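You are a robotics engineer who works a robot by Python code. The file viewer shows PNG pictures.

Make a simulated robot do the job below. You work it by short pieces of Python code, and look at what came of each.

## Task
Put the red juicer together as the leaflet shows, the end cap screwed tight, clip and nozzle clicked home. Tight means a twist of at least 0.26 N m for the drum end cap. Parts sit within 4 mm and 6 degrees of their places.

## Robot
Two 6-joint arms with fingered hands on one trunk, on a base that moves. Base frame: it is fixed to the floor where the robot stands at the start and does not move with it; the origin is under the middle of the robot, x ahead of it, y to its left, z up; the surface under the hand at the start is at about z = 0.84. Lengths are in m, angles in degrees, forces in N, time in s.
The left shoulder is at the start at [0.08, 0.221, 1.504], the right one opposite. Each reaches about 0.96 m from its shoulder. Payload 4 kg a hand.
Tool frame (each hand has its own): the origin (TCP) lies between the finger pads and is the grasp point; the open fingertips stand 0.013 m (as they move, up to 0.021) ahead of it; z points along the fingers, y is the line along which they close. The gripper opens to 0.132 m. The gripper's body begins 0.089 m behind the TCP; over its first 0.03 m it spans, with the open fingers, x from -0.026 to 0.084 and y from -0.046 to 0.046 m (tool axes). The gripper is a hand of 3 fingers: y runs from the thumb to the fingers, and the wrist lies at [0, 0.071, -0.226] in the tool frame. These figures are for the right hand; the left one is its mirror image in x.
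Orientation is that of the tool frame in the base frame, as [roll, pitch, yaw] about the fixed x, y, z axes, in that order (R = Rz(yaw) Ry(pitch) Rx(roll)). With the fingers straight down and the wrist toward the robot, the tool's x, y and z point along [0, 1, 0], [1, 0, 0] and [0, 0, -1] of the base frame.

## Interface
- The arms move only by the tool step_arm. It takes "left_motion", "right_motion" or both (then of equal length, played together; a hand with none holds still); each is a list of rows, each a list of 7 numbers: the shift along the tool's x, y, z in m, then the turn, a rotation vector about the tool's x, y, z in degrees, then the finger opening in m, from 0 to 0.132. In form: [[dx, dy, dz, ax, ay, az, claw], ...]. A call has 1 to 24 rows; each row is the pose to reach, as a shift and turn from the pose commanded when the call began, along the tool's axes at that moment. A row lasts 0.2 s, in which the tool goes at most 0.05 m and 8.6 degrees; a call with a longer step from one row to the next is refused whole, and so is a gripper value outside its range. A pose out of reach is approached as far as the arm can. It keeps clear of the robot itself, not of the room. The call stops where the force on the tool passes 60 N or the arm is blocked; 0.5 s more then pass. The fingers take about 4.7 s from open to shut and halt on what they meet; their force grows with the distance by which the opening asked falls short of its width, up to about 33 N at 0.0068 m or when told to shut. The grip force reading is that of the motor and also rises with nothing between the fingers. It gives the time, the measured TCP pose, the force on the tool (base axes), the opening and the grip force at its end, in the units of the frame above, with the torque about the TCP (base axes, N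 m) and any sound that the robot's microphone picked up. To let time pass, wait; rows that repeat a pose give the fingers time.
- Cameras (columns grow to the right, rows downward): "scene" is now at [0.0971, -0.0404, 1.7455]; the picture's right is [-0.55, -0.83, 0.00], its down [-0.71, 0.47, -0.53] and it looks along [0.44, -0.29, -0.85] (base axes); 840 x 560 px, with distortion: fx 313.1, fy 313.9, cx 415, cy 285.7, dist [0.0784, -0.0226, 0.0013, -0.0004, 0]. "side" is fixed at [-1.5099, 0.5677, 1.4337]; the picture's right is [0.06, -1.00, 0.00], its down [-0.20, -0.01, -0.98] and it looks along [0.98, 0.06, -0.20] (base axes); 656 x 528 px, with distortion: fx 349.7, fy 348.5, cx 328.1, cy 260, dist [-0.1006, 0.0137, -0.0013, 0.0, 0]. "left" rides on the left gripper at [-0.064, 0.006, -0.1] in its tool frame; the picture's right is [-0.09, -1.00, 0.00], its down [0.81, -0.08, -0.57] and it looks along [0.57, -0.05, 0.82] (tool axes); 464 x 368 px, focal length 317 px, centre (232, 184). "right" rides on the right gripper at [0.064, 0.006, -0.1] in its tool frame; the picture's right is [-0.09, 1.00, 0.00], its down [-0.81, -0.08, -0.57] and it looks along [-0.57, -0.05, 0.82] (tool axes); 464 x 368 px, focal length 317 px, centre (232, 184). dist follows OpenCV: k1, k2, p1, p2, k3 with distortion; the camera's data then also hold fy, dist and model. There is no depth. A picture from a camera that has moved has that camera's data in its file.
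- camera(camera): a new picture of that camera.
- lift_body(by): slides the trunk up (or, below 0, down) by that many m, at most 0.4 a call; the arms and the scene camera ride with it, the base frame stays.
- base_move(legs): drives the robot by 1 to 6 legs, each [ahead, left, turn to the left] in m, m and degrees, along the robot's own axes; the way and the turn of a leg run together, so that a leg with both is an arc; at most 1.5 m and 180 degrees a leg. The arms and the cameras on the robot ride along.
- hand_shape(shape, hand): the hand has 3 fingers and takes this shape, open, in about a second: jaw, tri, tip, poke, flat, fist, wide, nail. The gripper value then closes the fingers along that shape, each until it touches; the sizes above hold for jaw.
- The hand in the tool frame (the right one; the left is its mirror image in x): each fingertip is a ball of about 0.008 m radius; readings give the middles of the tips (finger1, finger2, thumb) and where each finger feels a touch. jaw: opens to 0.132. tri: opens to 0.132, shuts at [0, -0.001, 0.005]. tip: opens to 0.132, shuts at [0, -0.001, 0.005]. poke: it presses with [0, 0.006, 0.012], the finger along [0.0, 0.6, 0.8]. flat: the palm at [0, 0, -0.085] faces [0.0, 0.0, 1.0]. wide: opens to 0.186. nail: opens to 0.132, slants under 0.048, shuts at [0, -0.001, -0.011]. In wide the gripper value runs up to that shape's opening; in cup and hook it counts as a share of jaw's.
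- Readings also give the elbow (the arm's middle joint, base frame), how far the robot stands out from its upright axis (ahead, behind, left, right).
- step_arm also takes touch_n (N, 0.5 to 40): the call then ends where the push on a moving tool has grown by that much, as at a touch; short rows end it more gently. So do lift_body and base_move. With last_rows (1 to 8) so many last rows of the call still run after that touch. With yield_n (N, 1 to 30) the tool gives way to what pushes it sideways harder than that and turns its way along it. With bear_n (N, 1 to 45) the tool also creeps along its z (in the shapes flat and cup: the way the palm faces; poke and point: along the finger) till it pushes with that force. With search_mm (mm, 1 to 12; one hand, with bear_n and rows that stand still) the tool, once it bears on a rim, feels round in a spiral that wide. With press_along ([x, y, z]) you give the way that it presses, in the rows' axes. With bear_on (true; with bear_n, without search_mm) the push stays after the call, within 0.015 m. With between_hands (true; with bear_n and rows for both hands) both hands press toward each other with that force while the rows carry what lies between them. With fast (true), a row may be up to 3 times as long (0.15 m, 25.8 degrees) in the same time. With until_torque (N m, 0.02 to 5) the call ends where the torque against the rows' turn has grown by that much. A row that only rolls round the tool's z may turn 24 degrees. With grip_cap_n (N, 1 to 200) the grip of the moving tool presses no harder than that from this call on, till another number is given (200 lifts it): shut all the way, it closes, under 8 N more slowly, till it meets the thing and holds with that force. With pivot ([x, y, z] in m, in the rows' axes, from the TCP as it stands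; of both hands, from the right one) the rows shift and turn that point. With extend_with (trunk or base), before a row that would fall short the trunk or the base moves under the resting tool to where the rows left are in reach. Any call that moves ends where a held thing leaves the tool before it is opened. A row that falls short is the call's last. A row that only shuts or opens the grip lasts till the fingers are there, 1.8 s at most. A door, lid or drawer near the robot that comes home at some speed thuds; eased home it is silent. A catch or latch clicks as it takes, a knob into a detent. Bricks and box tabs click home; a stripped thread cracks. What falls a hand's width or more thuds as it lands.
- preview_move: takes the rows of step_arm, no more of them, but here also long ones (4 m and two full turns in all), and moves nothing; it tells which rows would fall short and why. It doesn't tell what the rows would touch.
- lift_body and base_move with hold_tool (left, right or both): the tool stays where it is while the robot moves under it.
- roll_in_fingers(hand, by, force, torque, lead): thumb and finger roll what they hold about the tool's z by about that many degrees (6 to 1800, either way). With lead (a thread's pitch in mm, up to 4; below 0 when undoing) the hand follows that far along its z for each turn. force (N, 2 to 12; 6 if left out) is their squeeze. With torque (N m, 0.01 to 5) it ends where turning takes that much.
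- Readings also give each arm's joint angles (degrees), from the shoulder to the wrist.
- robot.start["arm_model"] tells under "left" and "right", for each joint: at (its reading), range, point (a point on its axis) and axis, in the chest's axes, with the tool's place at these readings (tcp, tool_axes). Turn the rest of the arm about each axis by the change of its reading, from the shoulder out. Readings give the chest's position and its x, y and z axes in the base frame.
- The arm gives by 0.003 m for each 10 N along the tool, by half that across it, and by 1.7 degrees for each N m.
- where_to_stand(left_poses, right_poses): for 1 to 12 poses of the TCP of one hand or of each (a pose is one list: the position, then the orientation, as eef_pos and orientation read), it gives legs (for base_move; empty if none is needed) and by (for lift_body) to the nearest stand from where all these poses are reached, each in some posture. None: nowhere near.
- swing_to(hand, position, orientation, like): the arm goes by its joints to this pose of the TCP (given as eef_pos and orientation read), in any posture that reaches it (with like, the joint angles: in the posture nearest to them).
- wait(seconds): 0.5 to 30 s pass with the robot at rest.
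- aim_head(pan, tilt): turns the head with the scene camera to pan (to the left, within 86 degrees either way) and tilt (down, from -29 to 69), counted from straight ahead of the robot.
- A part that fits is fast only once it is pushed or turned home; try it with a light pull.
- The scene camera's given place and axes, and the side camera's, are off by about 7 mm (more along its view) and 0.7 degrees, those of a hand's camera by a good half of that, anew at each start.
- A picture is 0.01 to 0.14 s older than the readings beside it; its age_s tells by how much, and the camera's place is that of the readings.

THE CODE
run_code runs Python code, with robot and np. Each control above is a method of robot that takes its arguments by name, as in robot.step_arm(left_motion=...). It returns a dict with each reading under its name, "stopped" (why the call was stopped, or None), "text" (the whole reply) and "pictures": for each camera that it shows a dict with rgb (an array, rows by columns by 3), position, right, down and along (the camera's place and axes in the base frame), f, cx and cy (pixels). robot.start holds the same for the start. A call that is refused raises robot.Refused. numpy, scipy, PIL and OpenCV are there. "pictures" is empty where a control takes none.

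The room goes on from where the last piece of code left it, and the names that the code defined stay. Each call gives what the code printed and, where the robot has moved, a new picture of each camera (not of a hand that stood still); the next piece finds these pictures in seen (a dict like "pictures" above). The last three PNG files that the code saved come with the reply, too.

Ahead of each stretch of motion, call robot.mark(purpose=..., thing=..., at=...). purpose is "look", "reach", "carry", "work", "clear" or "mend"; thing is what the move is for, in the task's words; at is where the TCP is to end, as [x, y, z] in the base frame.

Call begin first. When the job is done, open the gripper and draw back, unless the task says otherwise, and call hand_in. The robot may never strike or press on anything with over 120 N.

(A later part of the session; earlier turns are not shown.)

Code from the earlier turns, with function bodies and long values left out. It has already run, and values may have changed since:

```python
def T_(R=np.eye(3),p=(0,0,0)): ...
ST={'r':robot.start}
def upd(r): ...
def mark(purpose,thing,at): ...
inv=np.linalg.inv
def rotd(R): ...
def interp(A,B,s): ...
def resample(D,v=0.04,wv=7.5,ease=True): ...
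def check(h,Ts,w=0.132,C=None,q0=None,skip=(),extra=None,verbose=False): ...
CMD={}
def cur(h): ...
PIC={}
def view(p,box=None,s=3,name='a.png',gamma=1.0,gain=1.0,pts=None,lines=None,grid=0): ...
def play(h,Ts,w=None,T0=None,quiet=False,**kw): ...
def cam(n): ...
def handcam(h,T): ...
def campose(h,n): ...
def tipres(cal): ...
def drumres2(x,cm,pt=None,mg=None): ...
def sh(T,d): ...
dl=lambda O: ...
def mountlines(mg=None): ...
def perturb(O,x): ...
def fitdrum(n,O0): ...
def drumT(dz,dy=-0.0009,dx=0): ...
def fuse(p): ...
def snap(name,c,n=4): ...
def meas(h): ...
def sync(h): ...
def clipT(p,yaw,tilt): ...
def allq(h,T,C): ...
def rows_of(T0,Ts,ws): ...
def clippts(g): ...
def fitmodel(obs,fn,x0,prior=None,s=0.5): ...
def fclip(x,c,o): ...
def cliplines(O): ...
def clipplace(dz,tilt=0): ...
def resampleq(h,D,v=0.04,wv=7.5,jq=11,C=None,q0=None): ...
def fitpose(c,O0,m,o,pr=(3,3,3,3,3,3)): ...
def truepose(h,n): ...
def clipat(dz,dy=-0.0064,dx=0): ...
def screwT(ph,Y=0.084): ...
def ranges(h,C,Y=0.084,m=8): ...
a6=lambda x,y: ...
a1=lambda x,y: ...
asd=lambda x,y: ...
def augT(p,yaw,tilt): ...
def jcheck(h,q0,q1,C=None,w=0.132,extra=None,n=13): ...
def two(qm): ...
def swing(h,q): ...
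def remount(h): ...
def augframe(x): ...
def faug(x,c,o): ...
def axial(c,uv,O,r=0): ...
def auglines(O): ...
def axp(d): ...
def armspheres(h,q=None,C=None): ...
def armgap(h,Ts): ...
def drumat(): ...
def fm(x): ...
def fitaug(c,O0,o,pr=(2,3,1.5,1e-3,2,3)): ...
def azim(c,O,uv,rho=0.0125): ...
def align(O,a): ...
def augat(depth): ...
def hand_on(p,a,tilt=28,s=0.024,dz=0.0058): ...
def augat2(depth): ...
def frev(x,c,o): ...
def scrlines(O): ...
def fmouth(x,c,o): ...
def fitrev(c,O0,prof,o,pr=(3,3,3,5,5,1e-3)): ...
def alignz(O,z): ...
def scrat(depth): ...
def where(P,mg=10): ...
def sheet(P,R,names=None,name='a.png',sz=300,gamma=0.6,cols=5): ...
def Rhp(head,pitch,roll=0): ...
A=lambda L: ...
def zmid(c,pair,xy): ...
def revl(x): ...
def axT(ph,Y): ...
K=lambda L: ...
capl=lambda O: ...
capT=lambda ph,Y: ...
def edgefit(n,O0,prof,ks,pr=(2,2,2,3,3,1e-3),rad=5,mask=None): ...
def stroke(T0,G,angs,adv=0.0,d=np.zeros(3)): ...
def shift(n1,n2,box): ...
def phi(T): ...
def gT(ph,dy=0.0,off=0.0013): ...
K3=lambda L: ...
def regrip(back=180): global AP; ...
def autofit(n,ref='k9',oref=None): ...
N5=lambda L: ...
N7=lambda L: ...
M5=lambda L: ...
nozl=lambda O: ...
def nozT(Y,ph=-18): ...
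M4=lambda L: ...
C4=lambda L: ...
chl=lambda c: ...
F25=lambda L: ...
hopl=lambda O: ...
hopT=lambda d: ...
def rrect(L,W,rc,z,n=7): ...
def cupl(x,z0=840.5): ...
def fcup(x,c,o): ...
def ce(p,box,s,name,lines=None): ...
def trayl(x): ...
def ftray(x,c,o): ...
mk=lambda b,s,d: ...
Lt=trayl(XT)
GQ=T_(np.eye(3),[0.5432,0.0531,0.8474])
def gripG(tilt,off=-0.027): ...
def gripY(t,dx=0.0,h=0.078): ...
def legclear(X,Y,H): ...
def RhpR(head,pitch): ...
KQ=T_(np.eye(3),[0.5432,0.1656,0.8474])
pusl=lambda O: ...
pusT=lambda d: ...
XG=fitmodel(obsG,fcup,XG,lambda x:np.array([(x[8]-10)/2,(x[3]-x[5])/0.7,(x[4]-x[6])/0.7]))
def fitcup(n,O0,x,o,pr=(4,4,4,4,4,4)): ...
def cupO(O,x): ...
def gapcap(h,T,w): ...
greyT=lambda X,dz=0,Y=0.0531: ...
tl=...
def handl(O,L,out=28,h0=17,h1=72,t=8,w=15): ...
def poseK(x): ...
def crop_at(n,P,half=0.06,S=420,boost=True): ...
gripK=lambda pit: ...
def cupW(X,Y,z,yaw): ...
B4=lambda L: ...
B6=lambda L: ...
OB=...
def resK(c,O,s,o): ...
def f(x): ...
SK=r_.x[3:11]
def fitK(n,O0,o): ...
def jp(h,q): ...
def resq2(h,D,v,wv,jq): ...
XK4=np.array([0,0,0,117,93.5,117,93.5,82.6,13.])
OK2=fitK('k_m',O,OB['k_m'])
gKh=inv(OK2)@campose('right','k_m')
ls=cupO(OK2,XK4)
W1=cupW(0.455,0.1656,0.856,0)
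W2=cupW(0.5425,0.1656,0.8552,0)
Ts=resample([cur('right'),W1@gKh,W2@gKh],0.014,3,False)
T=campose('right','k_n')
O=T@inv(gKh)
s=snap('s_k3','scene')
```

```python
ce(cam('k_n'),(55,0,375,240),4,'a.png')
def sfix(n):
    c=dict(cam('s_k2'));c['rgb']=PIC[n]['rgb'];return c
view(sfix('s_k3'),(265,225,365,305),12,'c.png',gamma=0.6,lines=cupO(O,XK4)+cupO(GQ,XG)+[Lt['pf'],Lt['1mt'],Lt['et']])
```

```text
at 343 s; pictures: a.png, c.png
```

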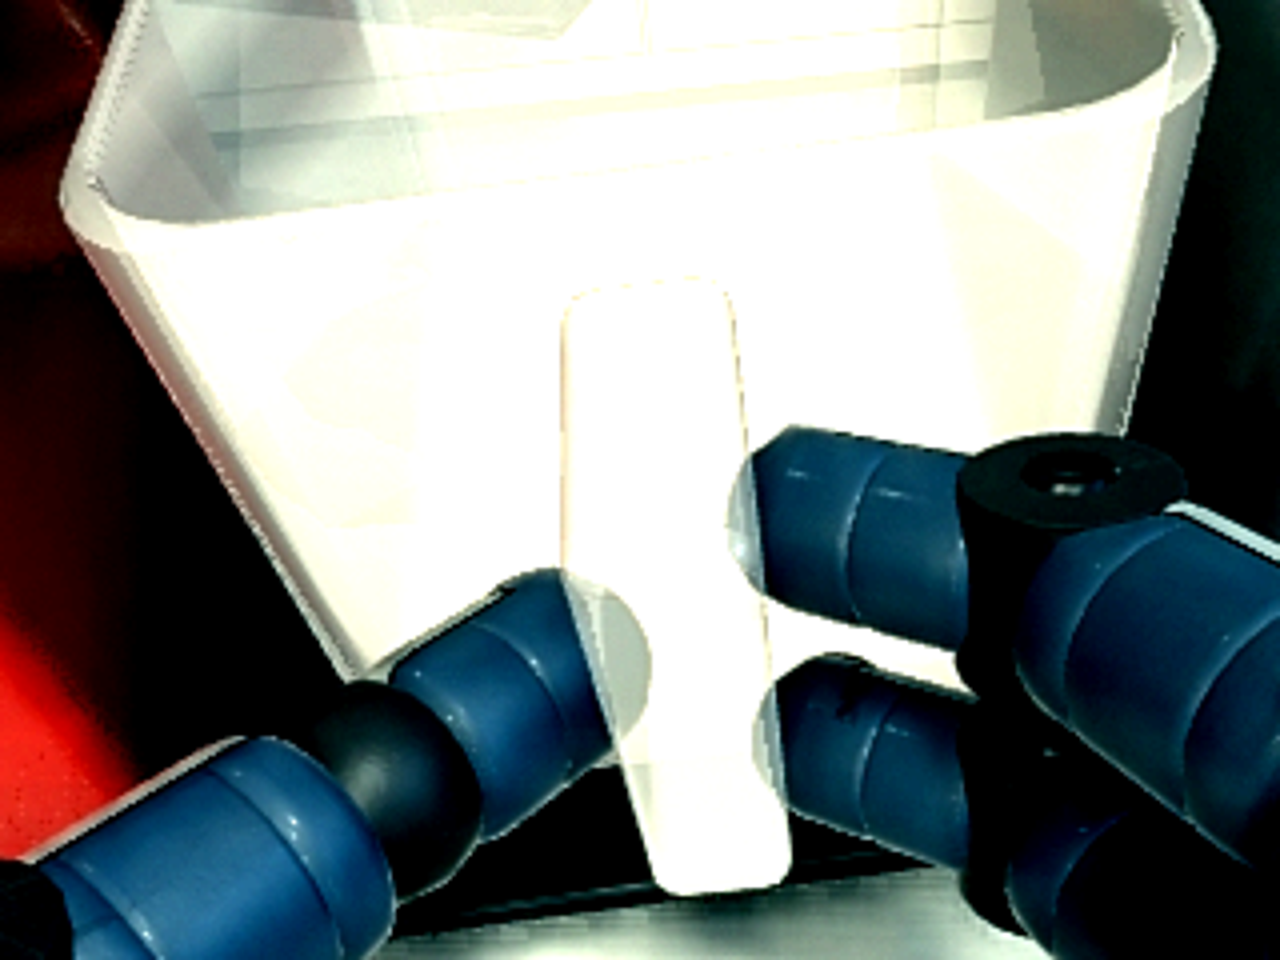

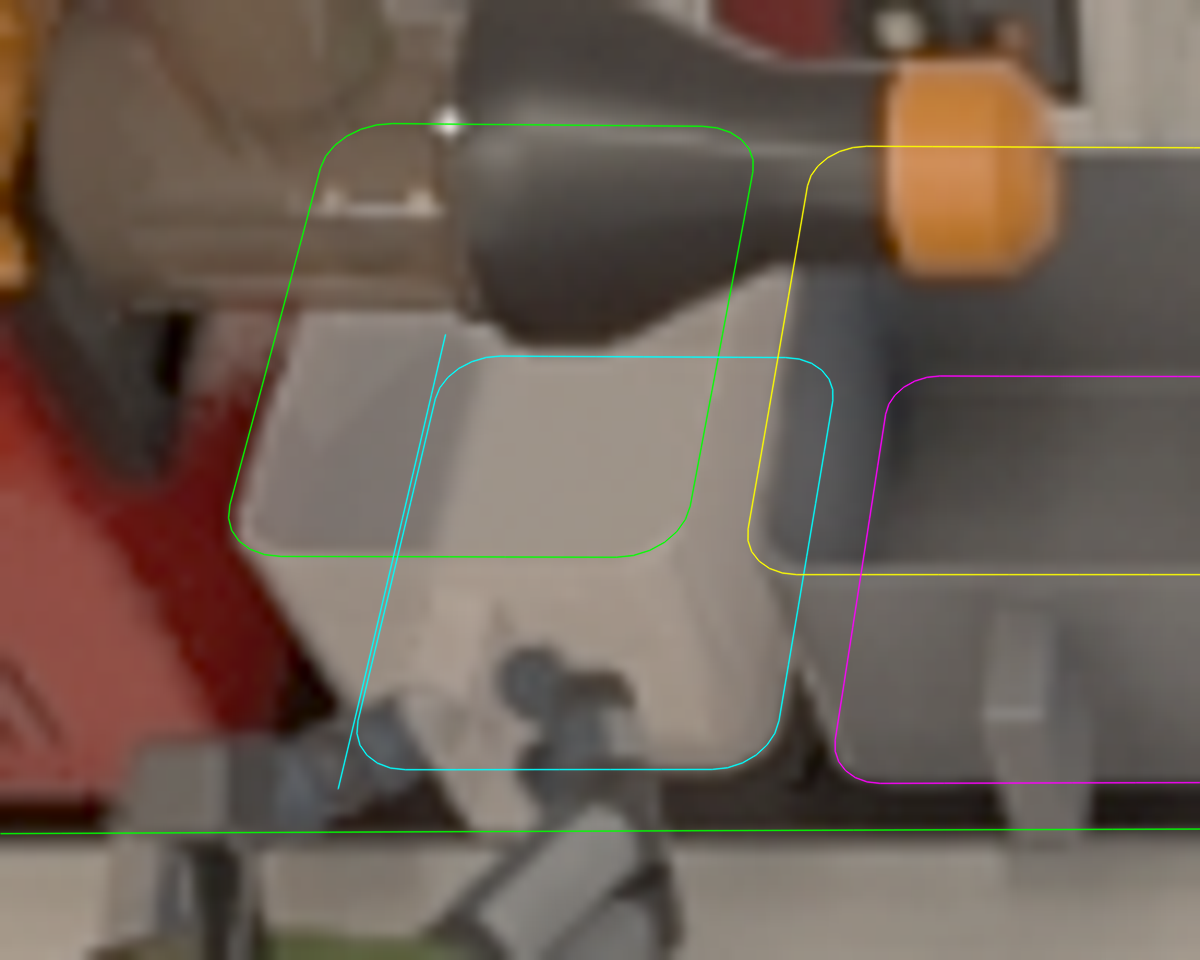

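```python
OB['k_n']=dict(inn=B4([(143,20),(103,130),(93,175),(125,212),(195,224),(300,210),(500,183),(700,156),(900,130),(1040,112),(1110,95),(1165,64),(1181,35)]),
 out=B4([(116,15),(82,120),(61,195),(1217,50),(1203,10)]),sl=B4([(125,320),(230,492),(343,675)]),sr=B4([(1197,135),(1165,270),(1127,425)]),
 bot=B4([(600,768),(660,761)]),hp=B4([(645,283),(724,892)]),hl=B4([(562,335),(561,560),(650,870)]),hr=B4([(736,320),(759,540),(792,858)]))
OK3=fitK('k_n',O,OB['k_n']);print(OK3[:3,3],rotd(OK3[:3,:3]))
ls=cupO(OK3,XK4);print('Y',ls[1][:,1].min(),ls[1][:,1].max(),'bottom',ls[1][:,2].min(),ls[1][:,2].max())
view(sfix('s_k3'),(265,225,365,305),12,'c.png',gamma=0.6,lines=ls+[Lt['pf'],Lt['1mt'],Lt['2pt']])
view(cam('k_n'),(55,0,375,240),4,'a.png',gamma=0.7,lines=ls+handl(OK3,117,SK[4],SK[5],SK[6],0,SK[7]))
```

```text
[-0.22 -3.98  0.52 -1.38 -0.14 -2.46] sd [0.24 0.2  0.23 0.11 0.18 0.11] max 2.1
[0.543  0.1619 0.8547] [-1.3713  0.0522 -2.5718]
Y 0.11312926449419129 0.2105921998837078 bottom 0.8535815135429812 0.8558541601211593
at 343 s; pictures: c.png, a.png
```

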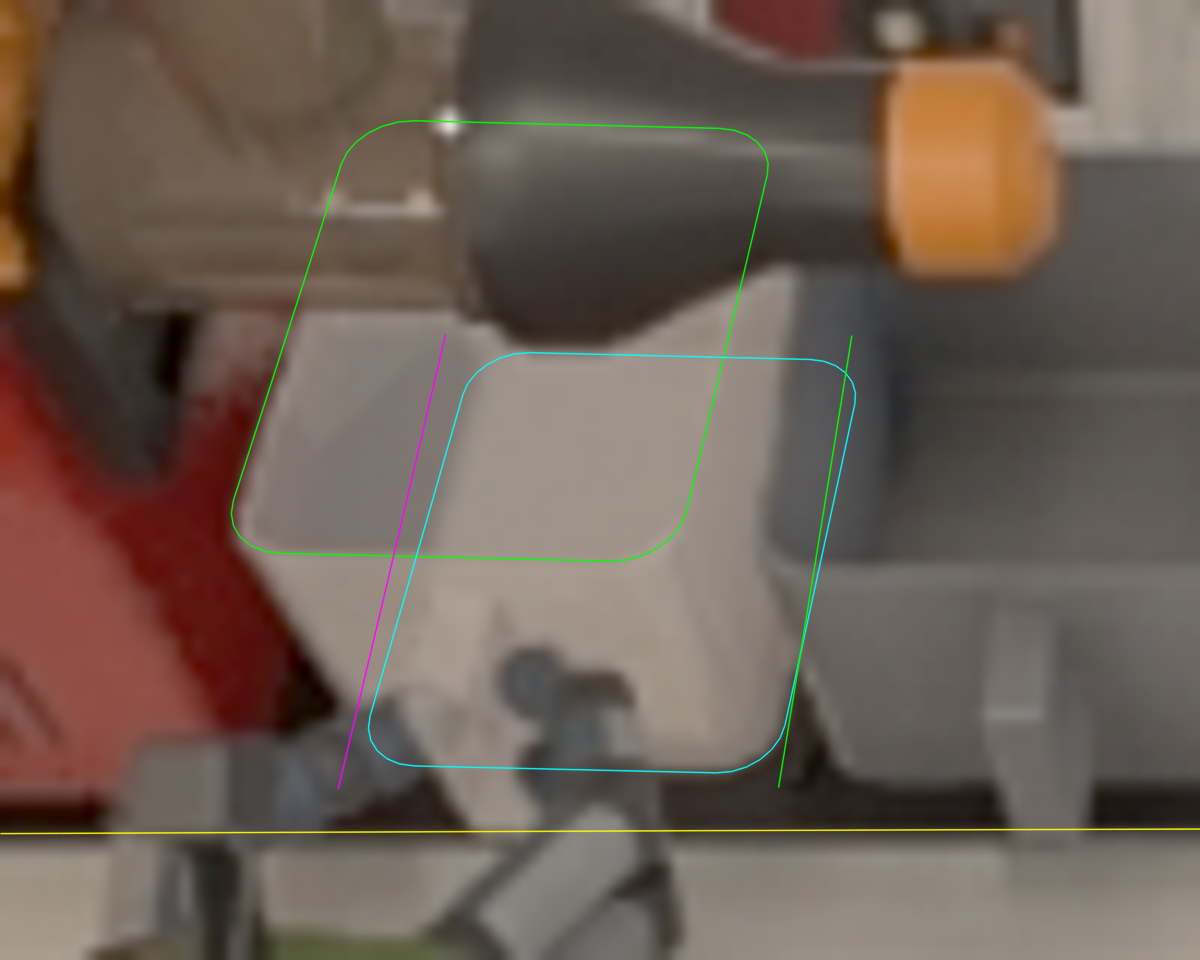

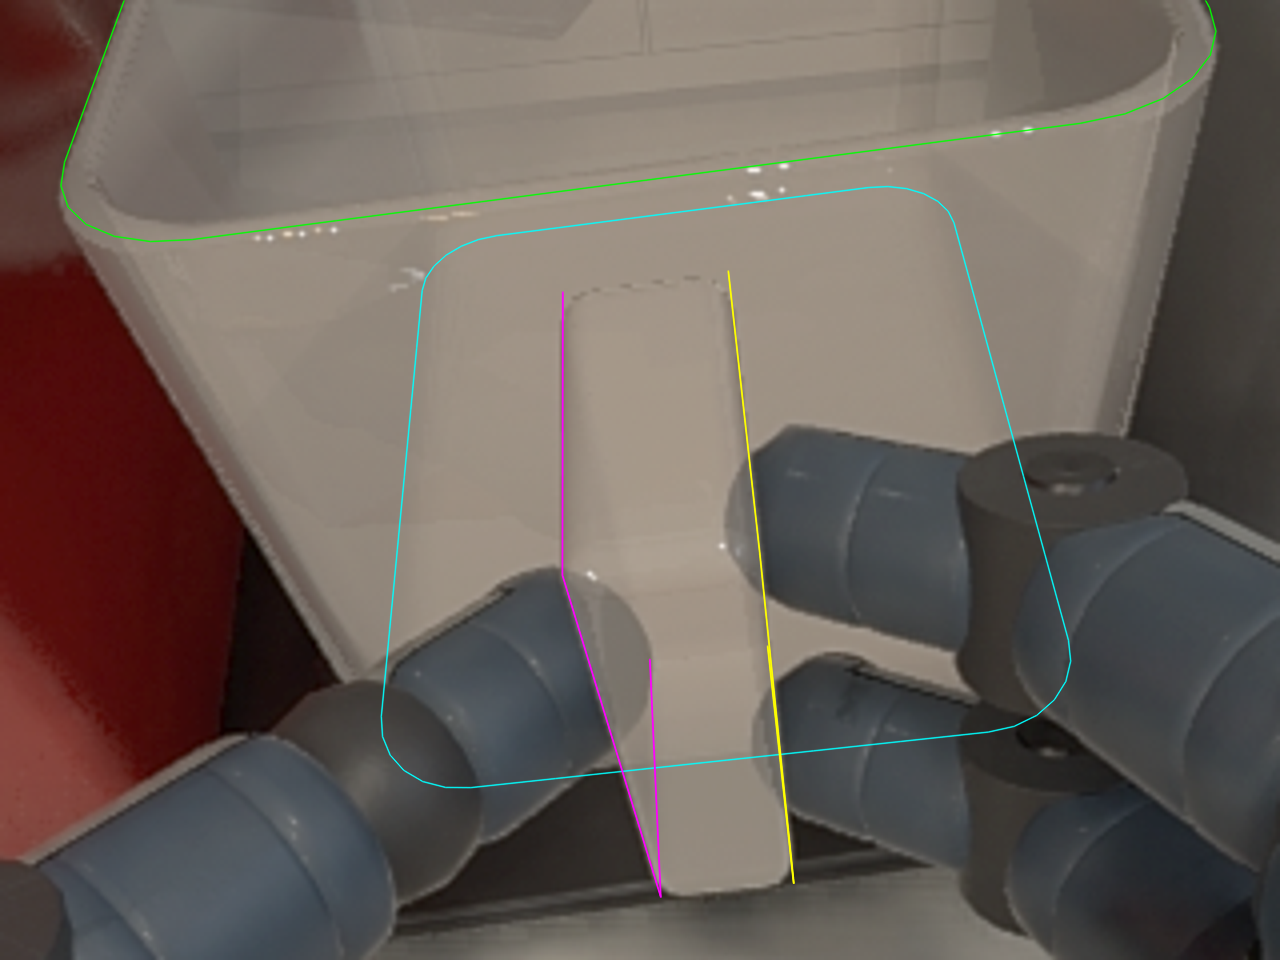

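```python
def edges(n):
    im=PIC[n]['rgb'].astype(float)[:,:,1];out=[]
    for v,u0,u1 in ((4,70,95),(48,60,85),(150,115,145),(10,345,370),(95,325,350)):
        g=np.abs(np.diff(im[v-1:v+2,u0:u1].mean(0)));i=g.argmax();a=max(0,i-2);w=g[a:i+3];out.append(round(float(u0+a+(w*np.arange(len(w))).sum()/w.sum()+.5),1))
    return out
print('k_m',edges('k_m'));print('k_n',edges('k_n'))
for i in range(3):
    upd(robot.wait(seconds=0.5));snap('k_w%d'%i,'right',1);print(edges('k_w%d'%i),ST['r']['right_width'],ST['r']['right_mean force'] if 'right_mean force' in ST['r'] else ST['r']['right_wrist_force'])
```

```text
k_m [79.5, 67.8, 123.7, 354.7, 334.4]
k_n [84.4, 69.6, 127.8, 358.4, 339.1]
[83.8, 69.5, 127.5, 358.4, 338.6] 0.0197 [-0.29, 0.24, -0.51]
[83.7, 69.4, 127.6, 358.3, 338.5] 0.0197 [0.07, 0.02, 0.03]
[83.7, 69.4, 127.6, 358.4, 338.5] 0.0197 [-0.17, -0.01, 0.02]
at 345 s; pictures: scene, side
```

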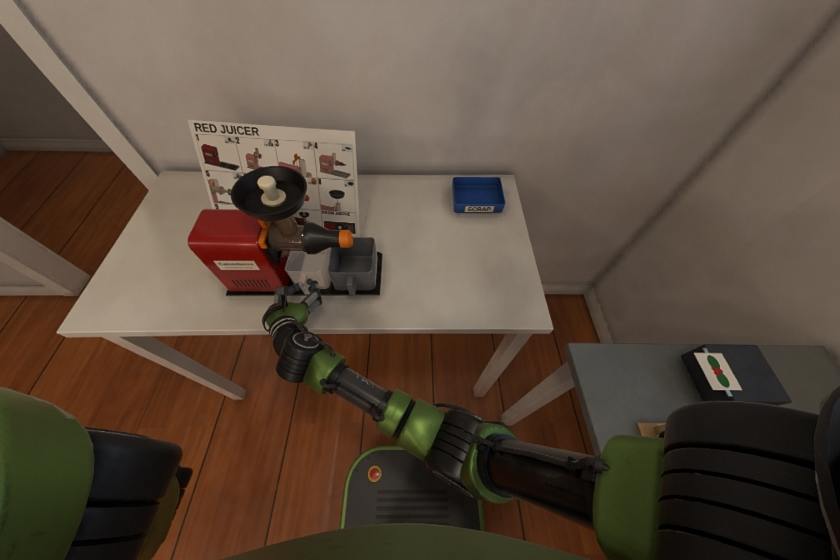

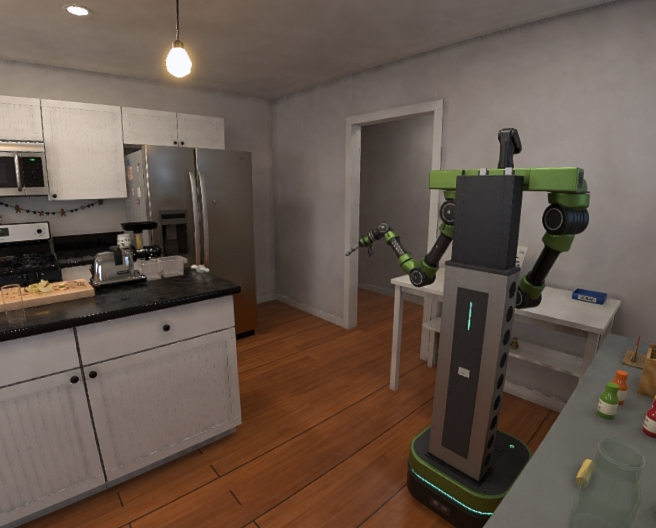

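```python
gKh=inv(interp(O,OK3,0.9))@campose('right','k_n');CMD['right']=campose('right','k_n')
Wa=cupW(0.5430,0.1656,0.8552,0)
Ts=[interp(cur('right'),Wa@gKh,0.6),Wa@gKh]+[cupW(0.5430,0.1656,z,0)@gKh for z in (0.8535,0.8515,0.8495,0.848,0.8465)]
mark('carry','clear cup',(KQ@gKh)[:3,3]);r=play('right',Ts,0.0,touch_n=3)
p=snap('k_o','right');T=campose('right','k_o');O=T@inv(gKh);print(O[:3,3],rotd(O[:3,:3]),edges('k_o'))
ls=cupO(O,XK4);view(cam('k_o'),(55,0,375,240),4,'a.png',gamma=0.7,lines=ls+handl(O,117,SK[4],SK[5],SK[6],0,SK[7])+[Lt['pf']])
s=snap('s_k4','scene');view(sfix('s_k4'),(265,225,365,305),12,'c.png',gamma=0.6,lines=cupO(KQ,XK4)+[Lt['pf']])
```

```text
right t 346.1 stopped: None | p [0.4656 0.1682 0.8975] z [ 0.93  -0.02  -0.368] y [-0.024 -1.    -0.008] | F [-0.8 -0.3  0.6] M [0.01 0.03 0.03] w 0.0197 g 33.2 q [-60.6  16.8  77.7 -43.1 -28.2 149.8]
   > right_touch: [[0.0105, 0.0069, 0.0036], [-0.012, 0.0073, 0.0028], [-0.0002, -0.0063, 0.0013]]
   > right joints allow a turn about the tool's z of: [10.0, -230.0]
   err [1.1 1.7 2.1] [ 0.09 -0.17  0.14]
[0.5442 0.1672 0.8492] [ 0.0878 -0.1598  0.1646] [84.7, 69.8, 127.8, 358.3, 339.2]
at 346 s; pictures: scene, right, side, a.png, c.png
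```

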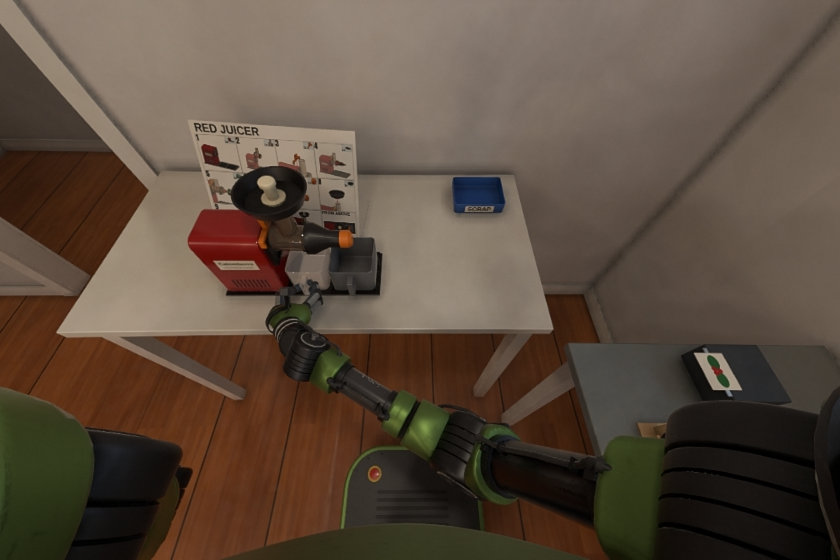

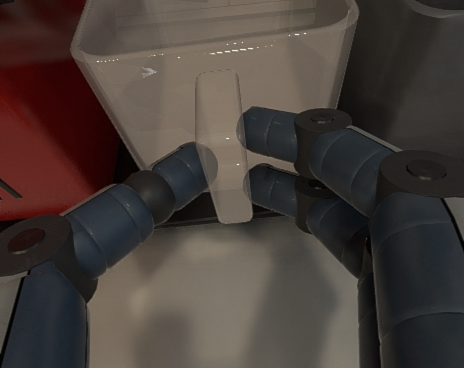

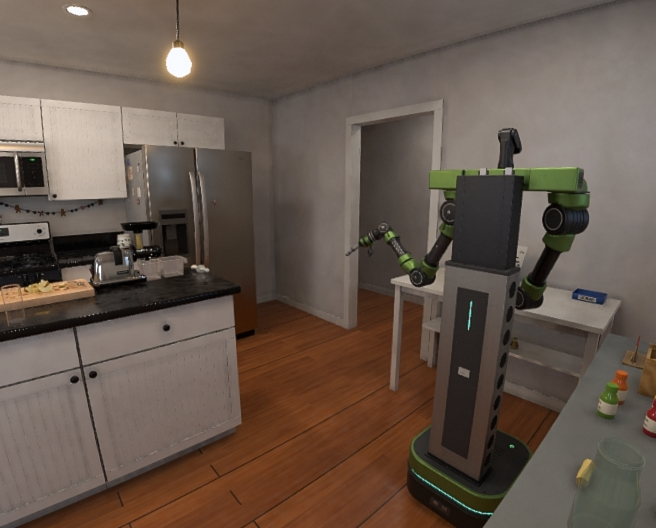

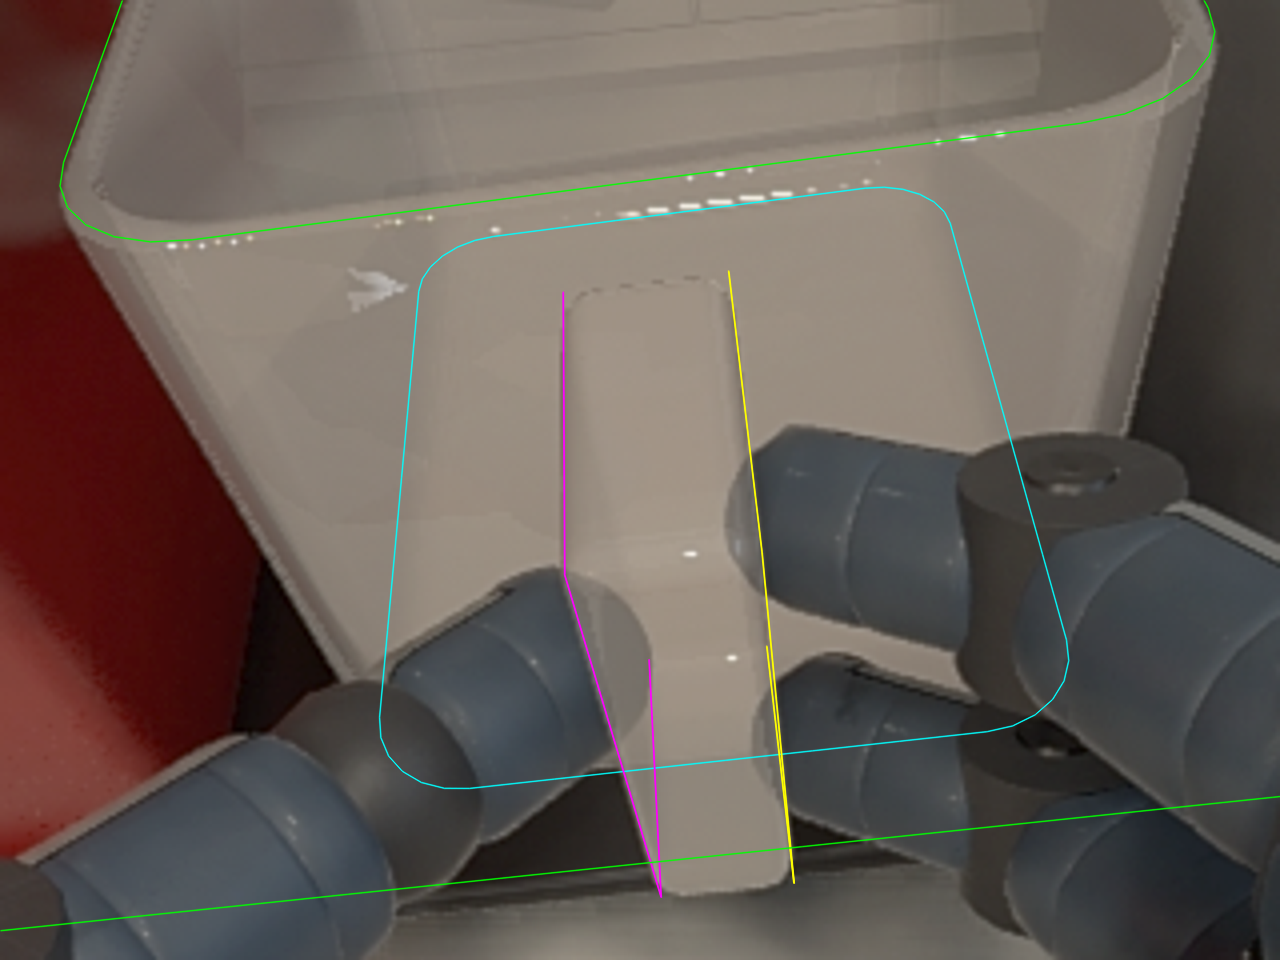

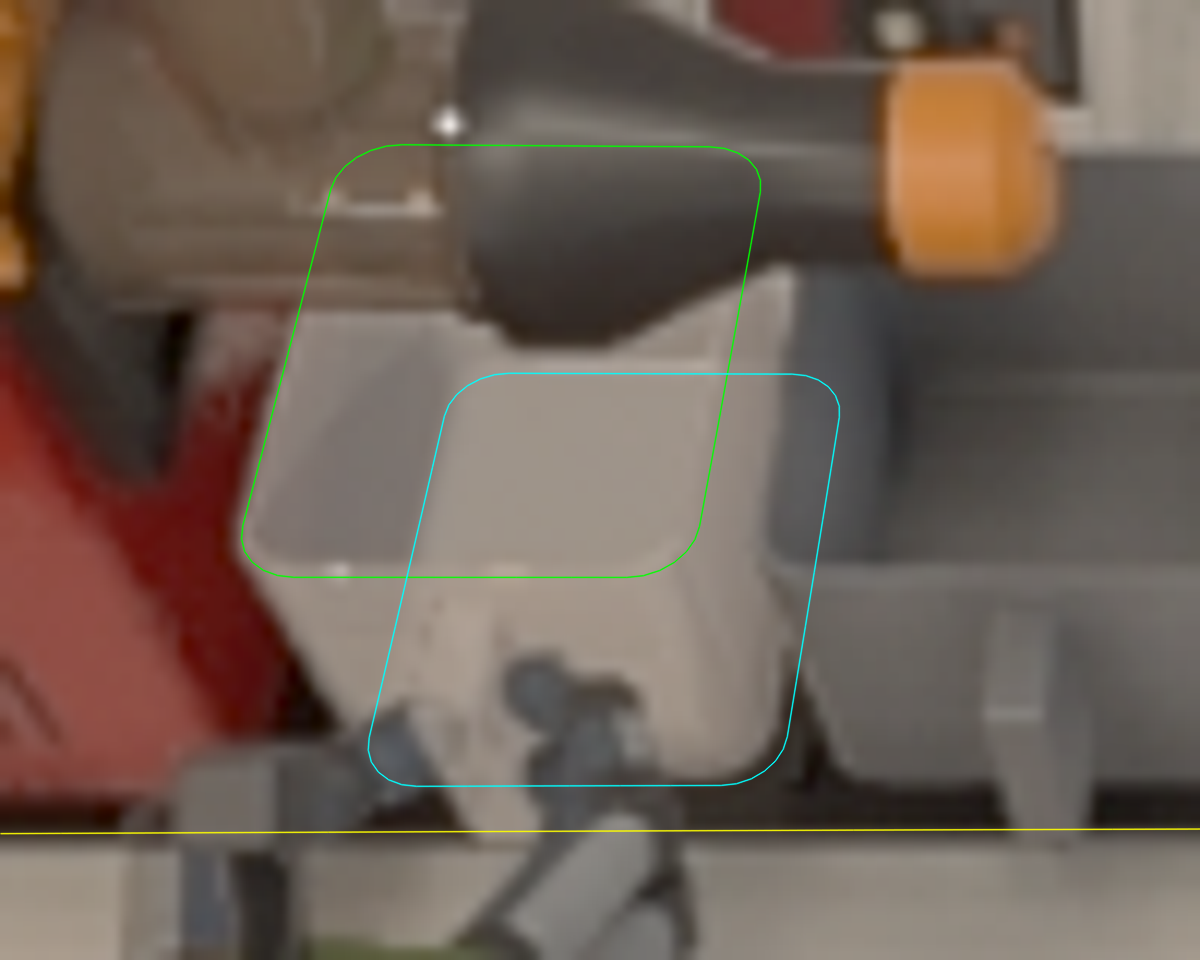

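```python
T0=cur('right')
Ts=[sh(T0,[-0.0008,-0.0008,-0.0008]),sh(T0,[-0.0014,-0.0014,-0.0018]),sh(T0,[-0.0015,-0.0015,-0.0032])]
mark('carry','clear cup',(KQ@gKh)[:3,3]);r=play('right',Ts,0.0,touch_n=3)
p=snap('k_p','right');T=campose('right','k_p');O=T@inv(gKh);print(O[:3,3],rotd(O[:3,:3]),edges('k_p'))
s=snap('s_k5','scene');view(sfix('s_k5'),(265,225,365,305),12,'c.png',gamma=0.6,lines=cupO(KQ,XK4)+[Lt['pf']])
```

```text
right t 347.5 stopped: stopped in row 3 (right hand): the force on the tool changed by as much as was asked; the commanded pose now lies on the row's line, as far along as the tool got | p [0.4641 0.1662 0.8967] z [ 0.93  -0.02  -0.368] y [-0.024 -1.    -0.008] | F [-0.6  0.7  1.2] M [0.   0.03 0.01] w 0.0198 g 32.9 q [-60.6  16.7  77.8 -43.2 -28.2 149.9]
   > right_touch: [[0.0112, 0.0066, 0.0031], [-0.0124, 0.0078, 0.0025], [-0.0008, -0.0059, 0.0004]]
   > right joints allow a turn about the tool's z of: [10.0, -340.0]
   > stopped in row 3 (right hand): the force on the tool changed by as much as was asked; the commanded pose now lies on the row's line, as far along as the tool got
   err [1.1 1.1 4.5] [ 0.09 -0.17  0.14]
[0.5434 0.1661 0.8484] [ 0.1547 -0.1646  0.1881] [81.6, 67.7, 128.3, 359.4, 339.0]
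at 347 s; pictures: scene, side, c.png
```

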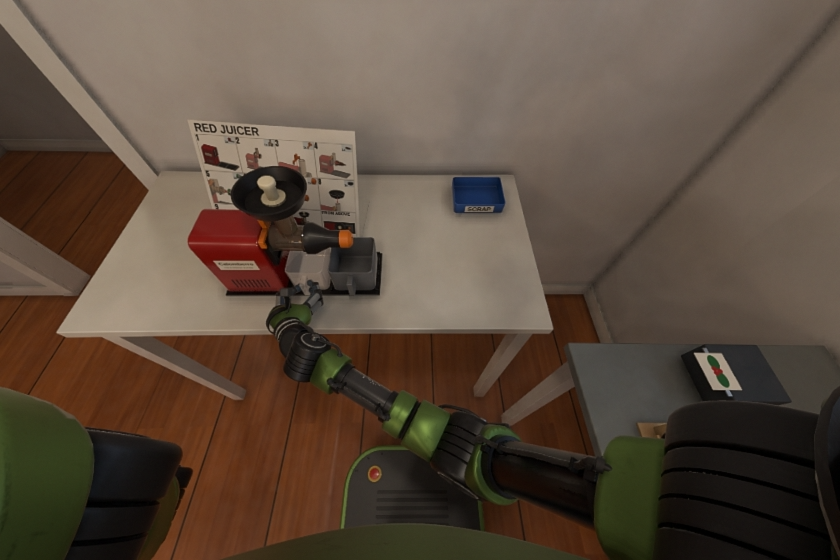

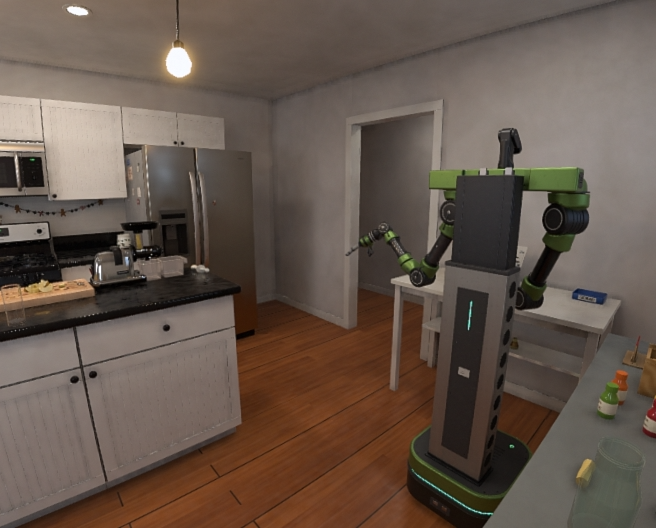

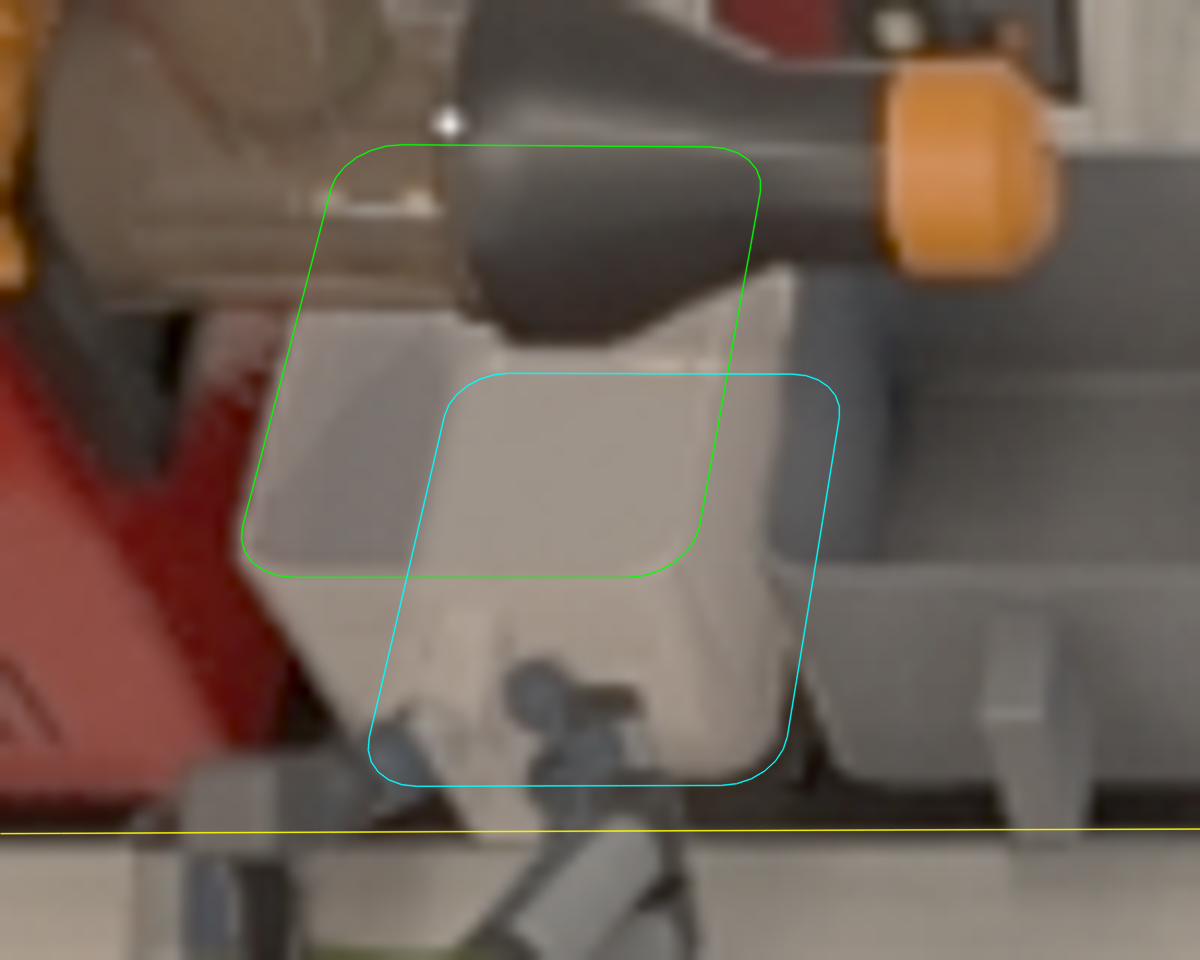

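```python
CMD['right']=campose('right','k_p');T0=cur('right')
Ta=sh(T0,[-0.0015,0,0.0005]);Tb=Ta@T_(np.eye(3),[0,0,-0.09])
Ts=[Ta,Ta]+resample([Ta,Tb],0.025,5,True);check('right',Ts,0.045,skip=('clear',));print(min(armgap('right',Ts)))
mark('clear','clear cup',Tb[:3,3]);r=play('right',Ts,[0.0,0.036]+list(np.linspace(0.04,0.055,len(Ts)-2)))
p=snap('k_q','right');ls=cupO(sh(KQ,[0,0,0.0005]),XK4)
view(cam('k_q'),(100,0,464,220),3.5,'a.png',gamma=0.55,lines=ls+list(tl));view(cam('k_q'),(100,0,464,220),3.5,'b.png',gamma=0.5)
s=snap('s_k6','scene');view(sfix('s_k6'),(265,215,390,305),10,'c.png',gamma=0.6,lines=cupO(KQ,XK4)+[Lt['pf']])
```

```text
rows 7 margin (20.2, 6) clear (0.0202, 'motor', 2, 0) max joint step 3.5 end [-70.  11.  91. -46. -39. 152.]
0.111
right t 350.1 stopped: None | p [0.3807 0.1663 0.9302] z [ 0.93  -0.02  -0.368] y [-0.024 -1.    -0.008] | F [0.3 0.7 0.3] M [ 0.03 -0.    0.01] w 0.0549 g 0.0 q [-70.   11.1  91.  -46.3 -40.1 152.1]
   > right joints allow a turn about the tool's z of: [10.0, -150.0]
   err [ 1.1 -2.1 -0.5] [-0.06 -0.01 -0.05]
at 350 s; pictures: scene, right, side, a.png, b.png, c.png
```

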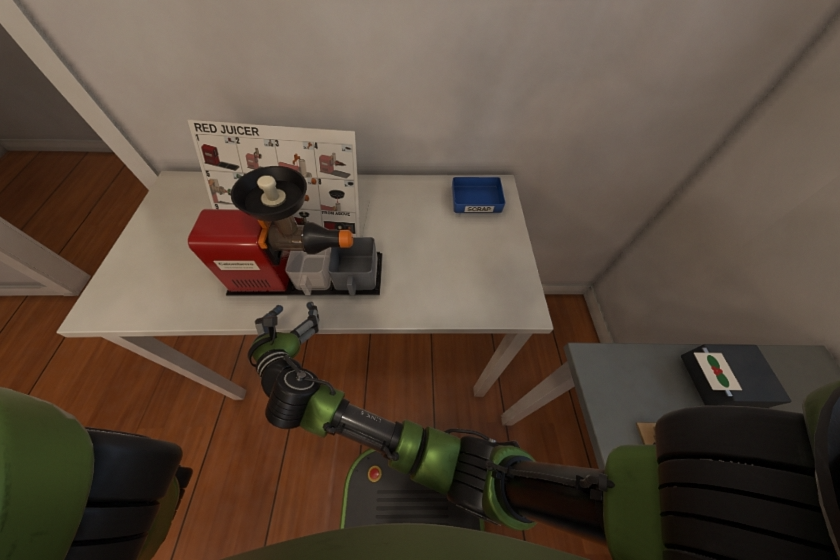

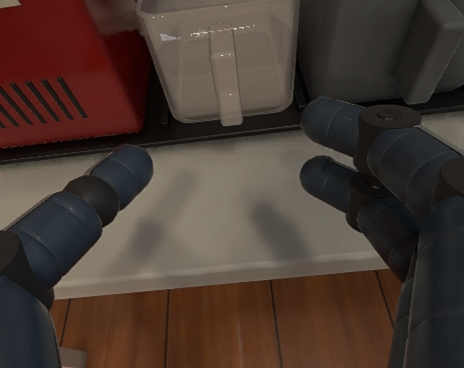

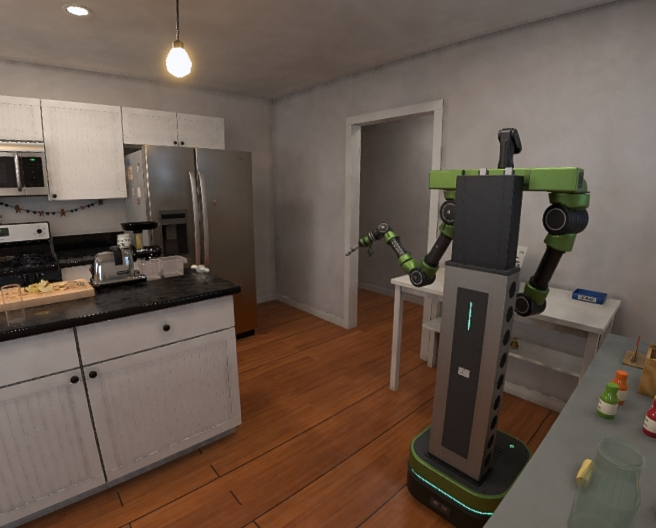

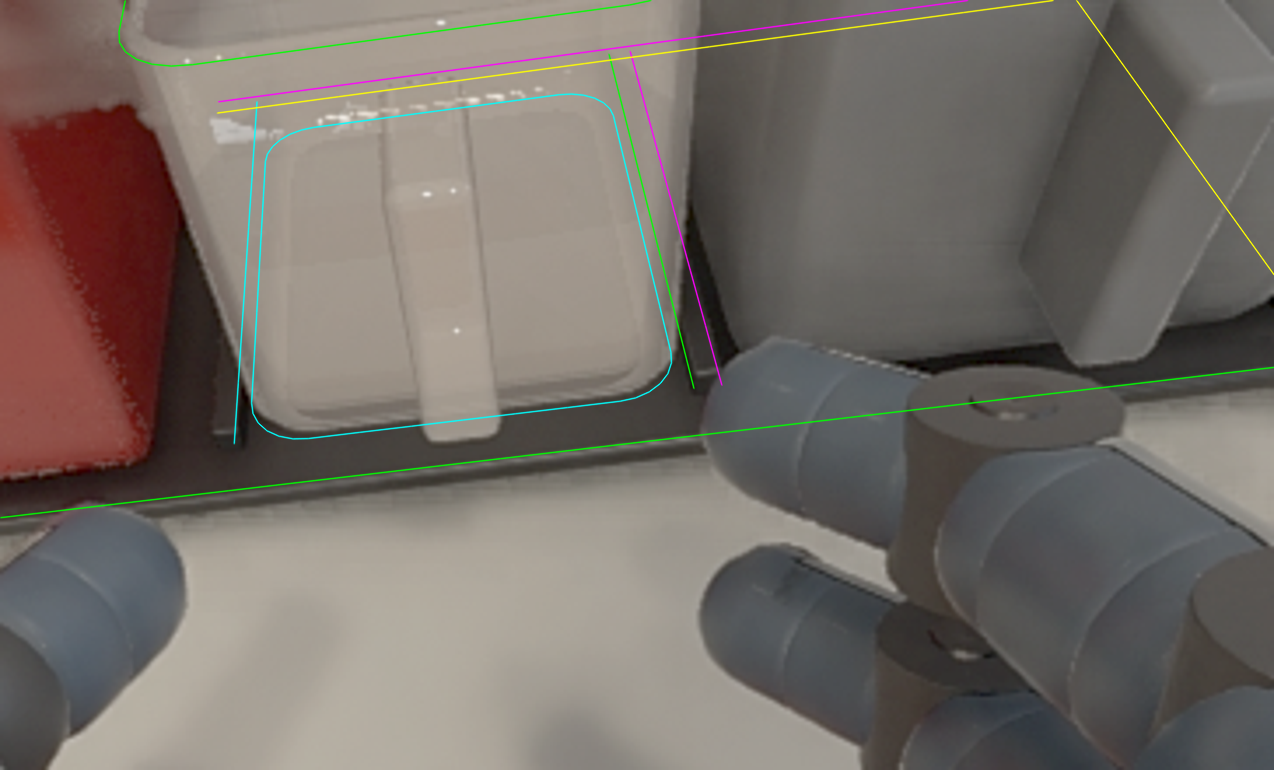

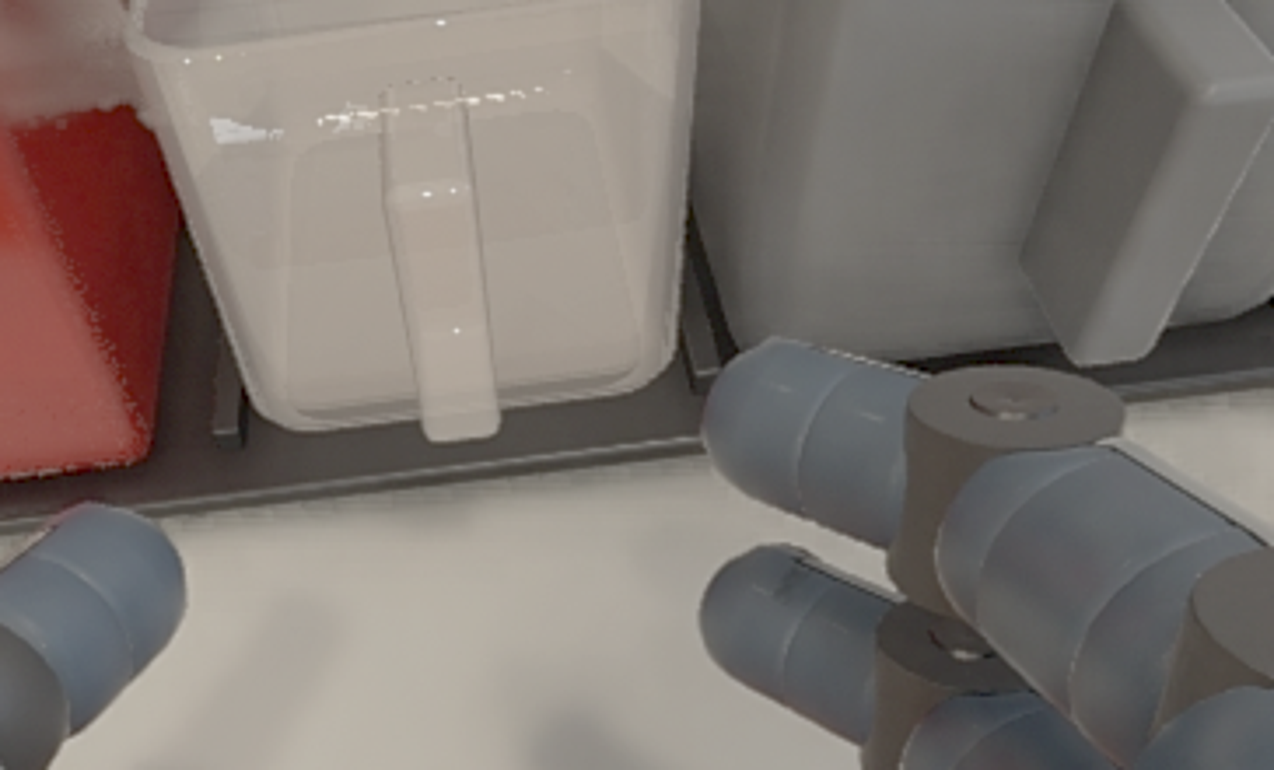

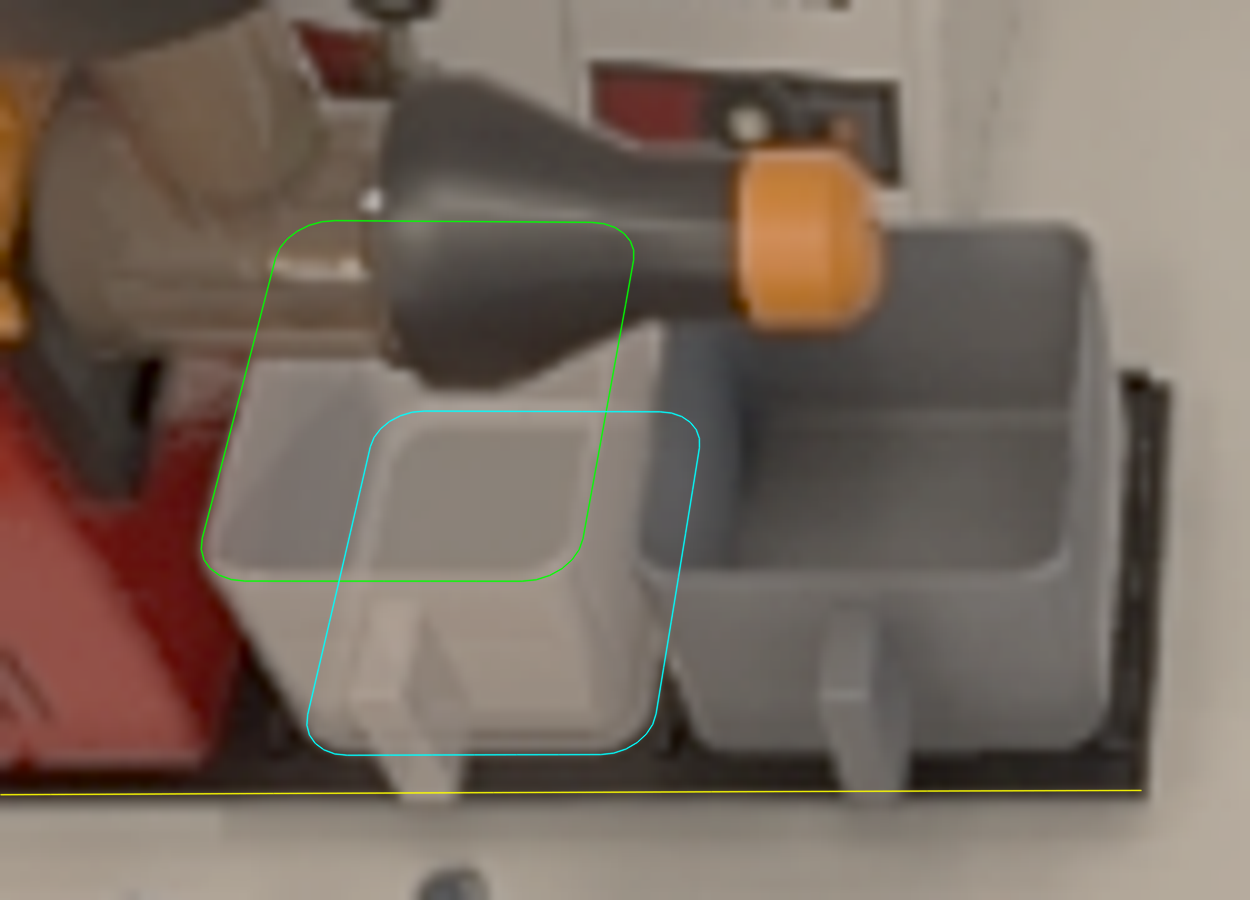

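```python
view(cam('k_q'),(150,70,330,145),7,'a.png',gamma=0.5)
view(cam('k_q'),(300,40,464,130),7,'b.png',gamma=0.5)
view(cam('y9'),None,2.7,'c.png',gamma=0.55,lines=cupO(GQ,XG)+list(tl)+[Lt['rf']]);print(GQ)
```

```text
[[1.     0.     0.     0.5432]
 [0.     1.     0.     0.0531]
 [0.     0.     1.     0.8474]
 [0.     0.     0.     1.    ]]
at 350 s; pictures: a.png, b.png, c.png
```

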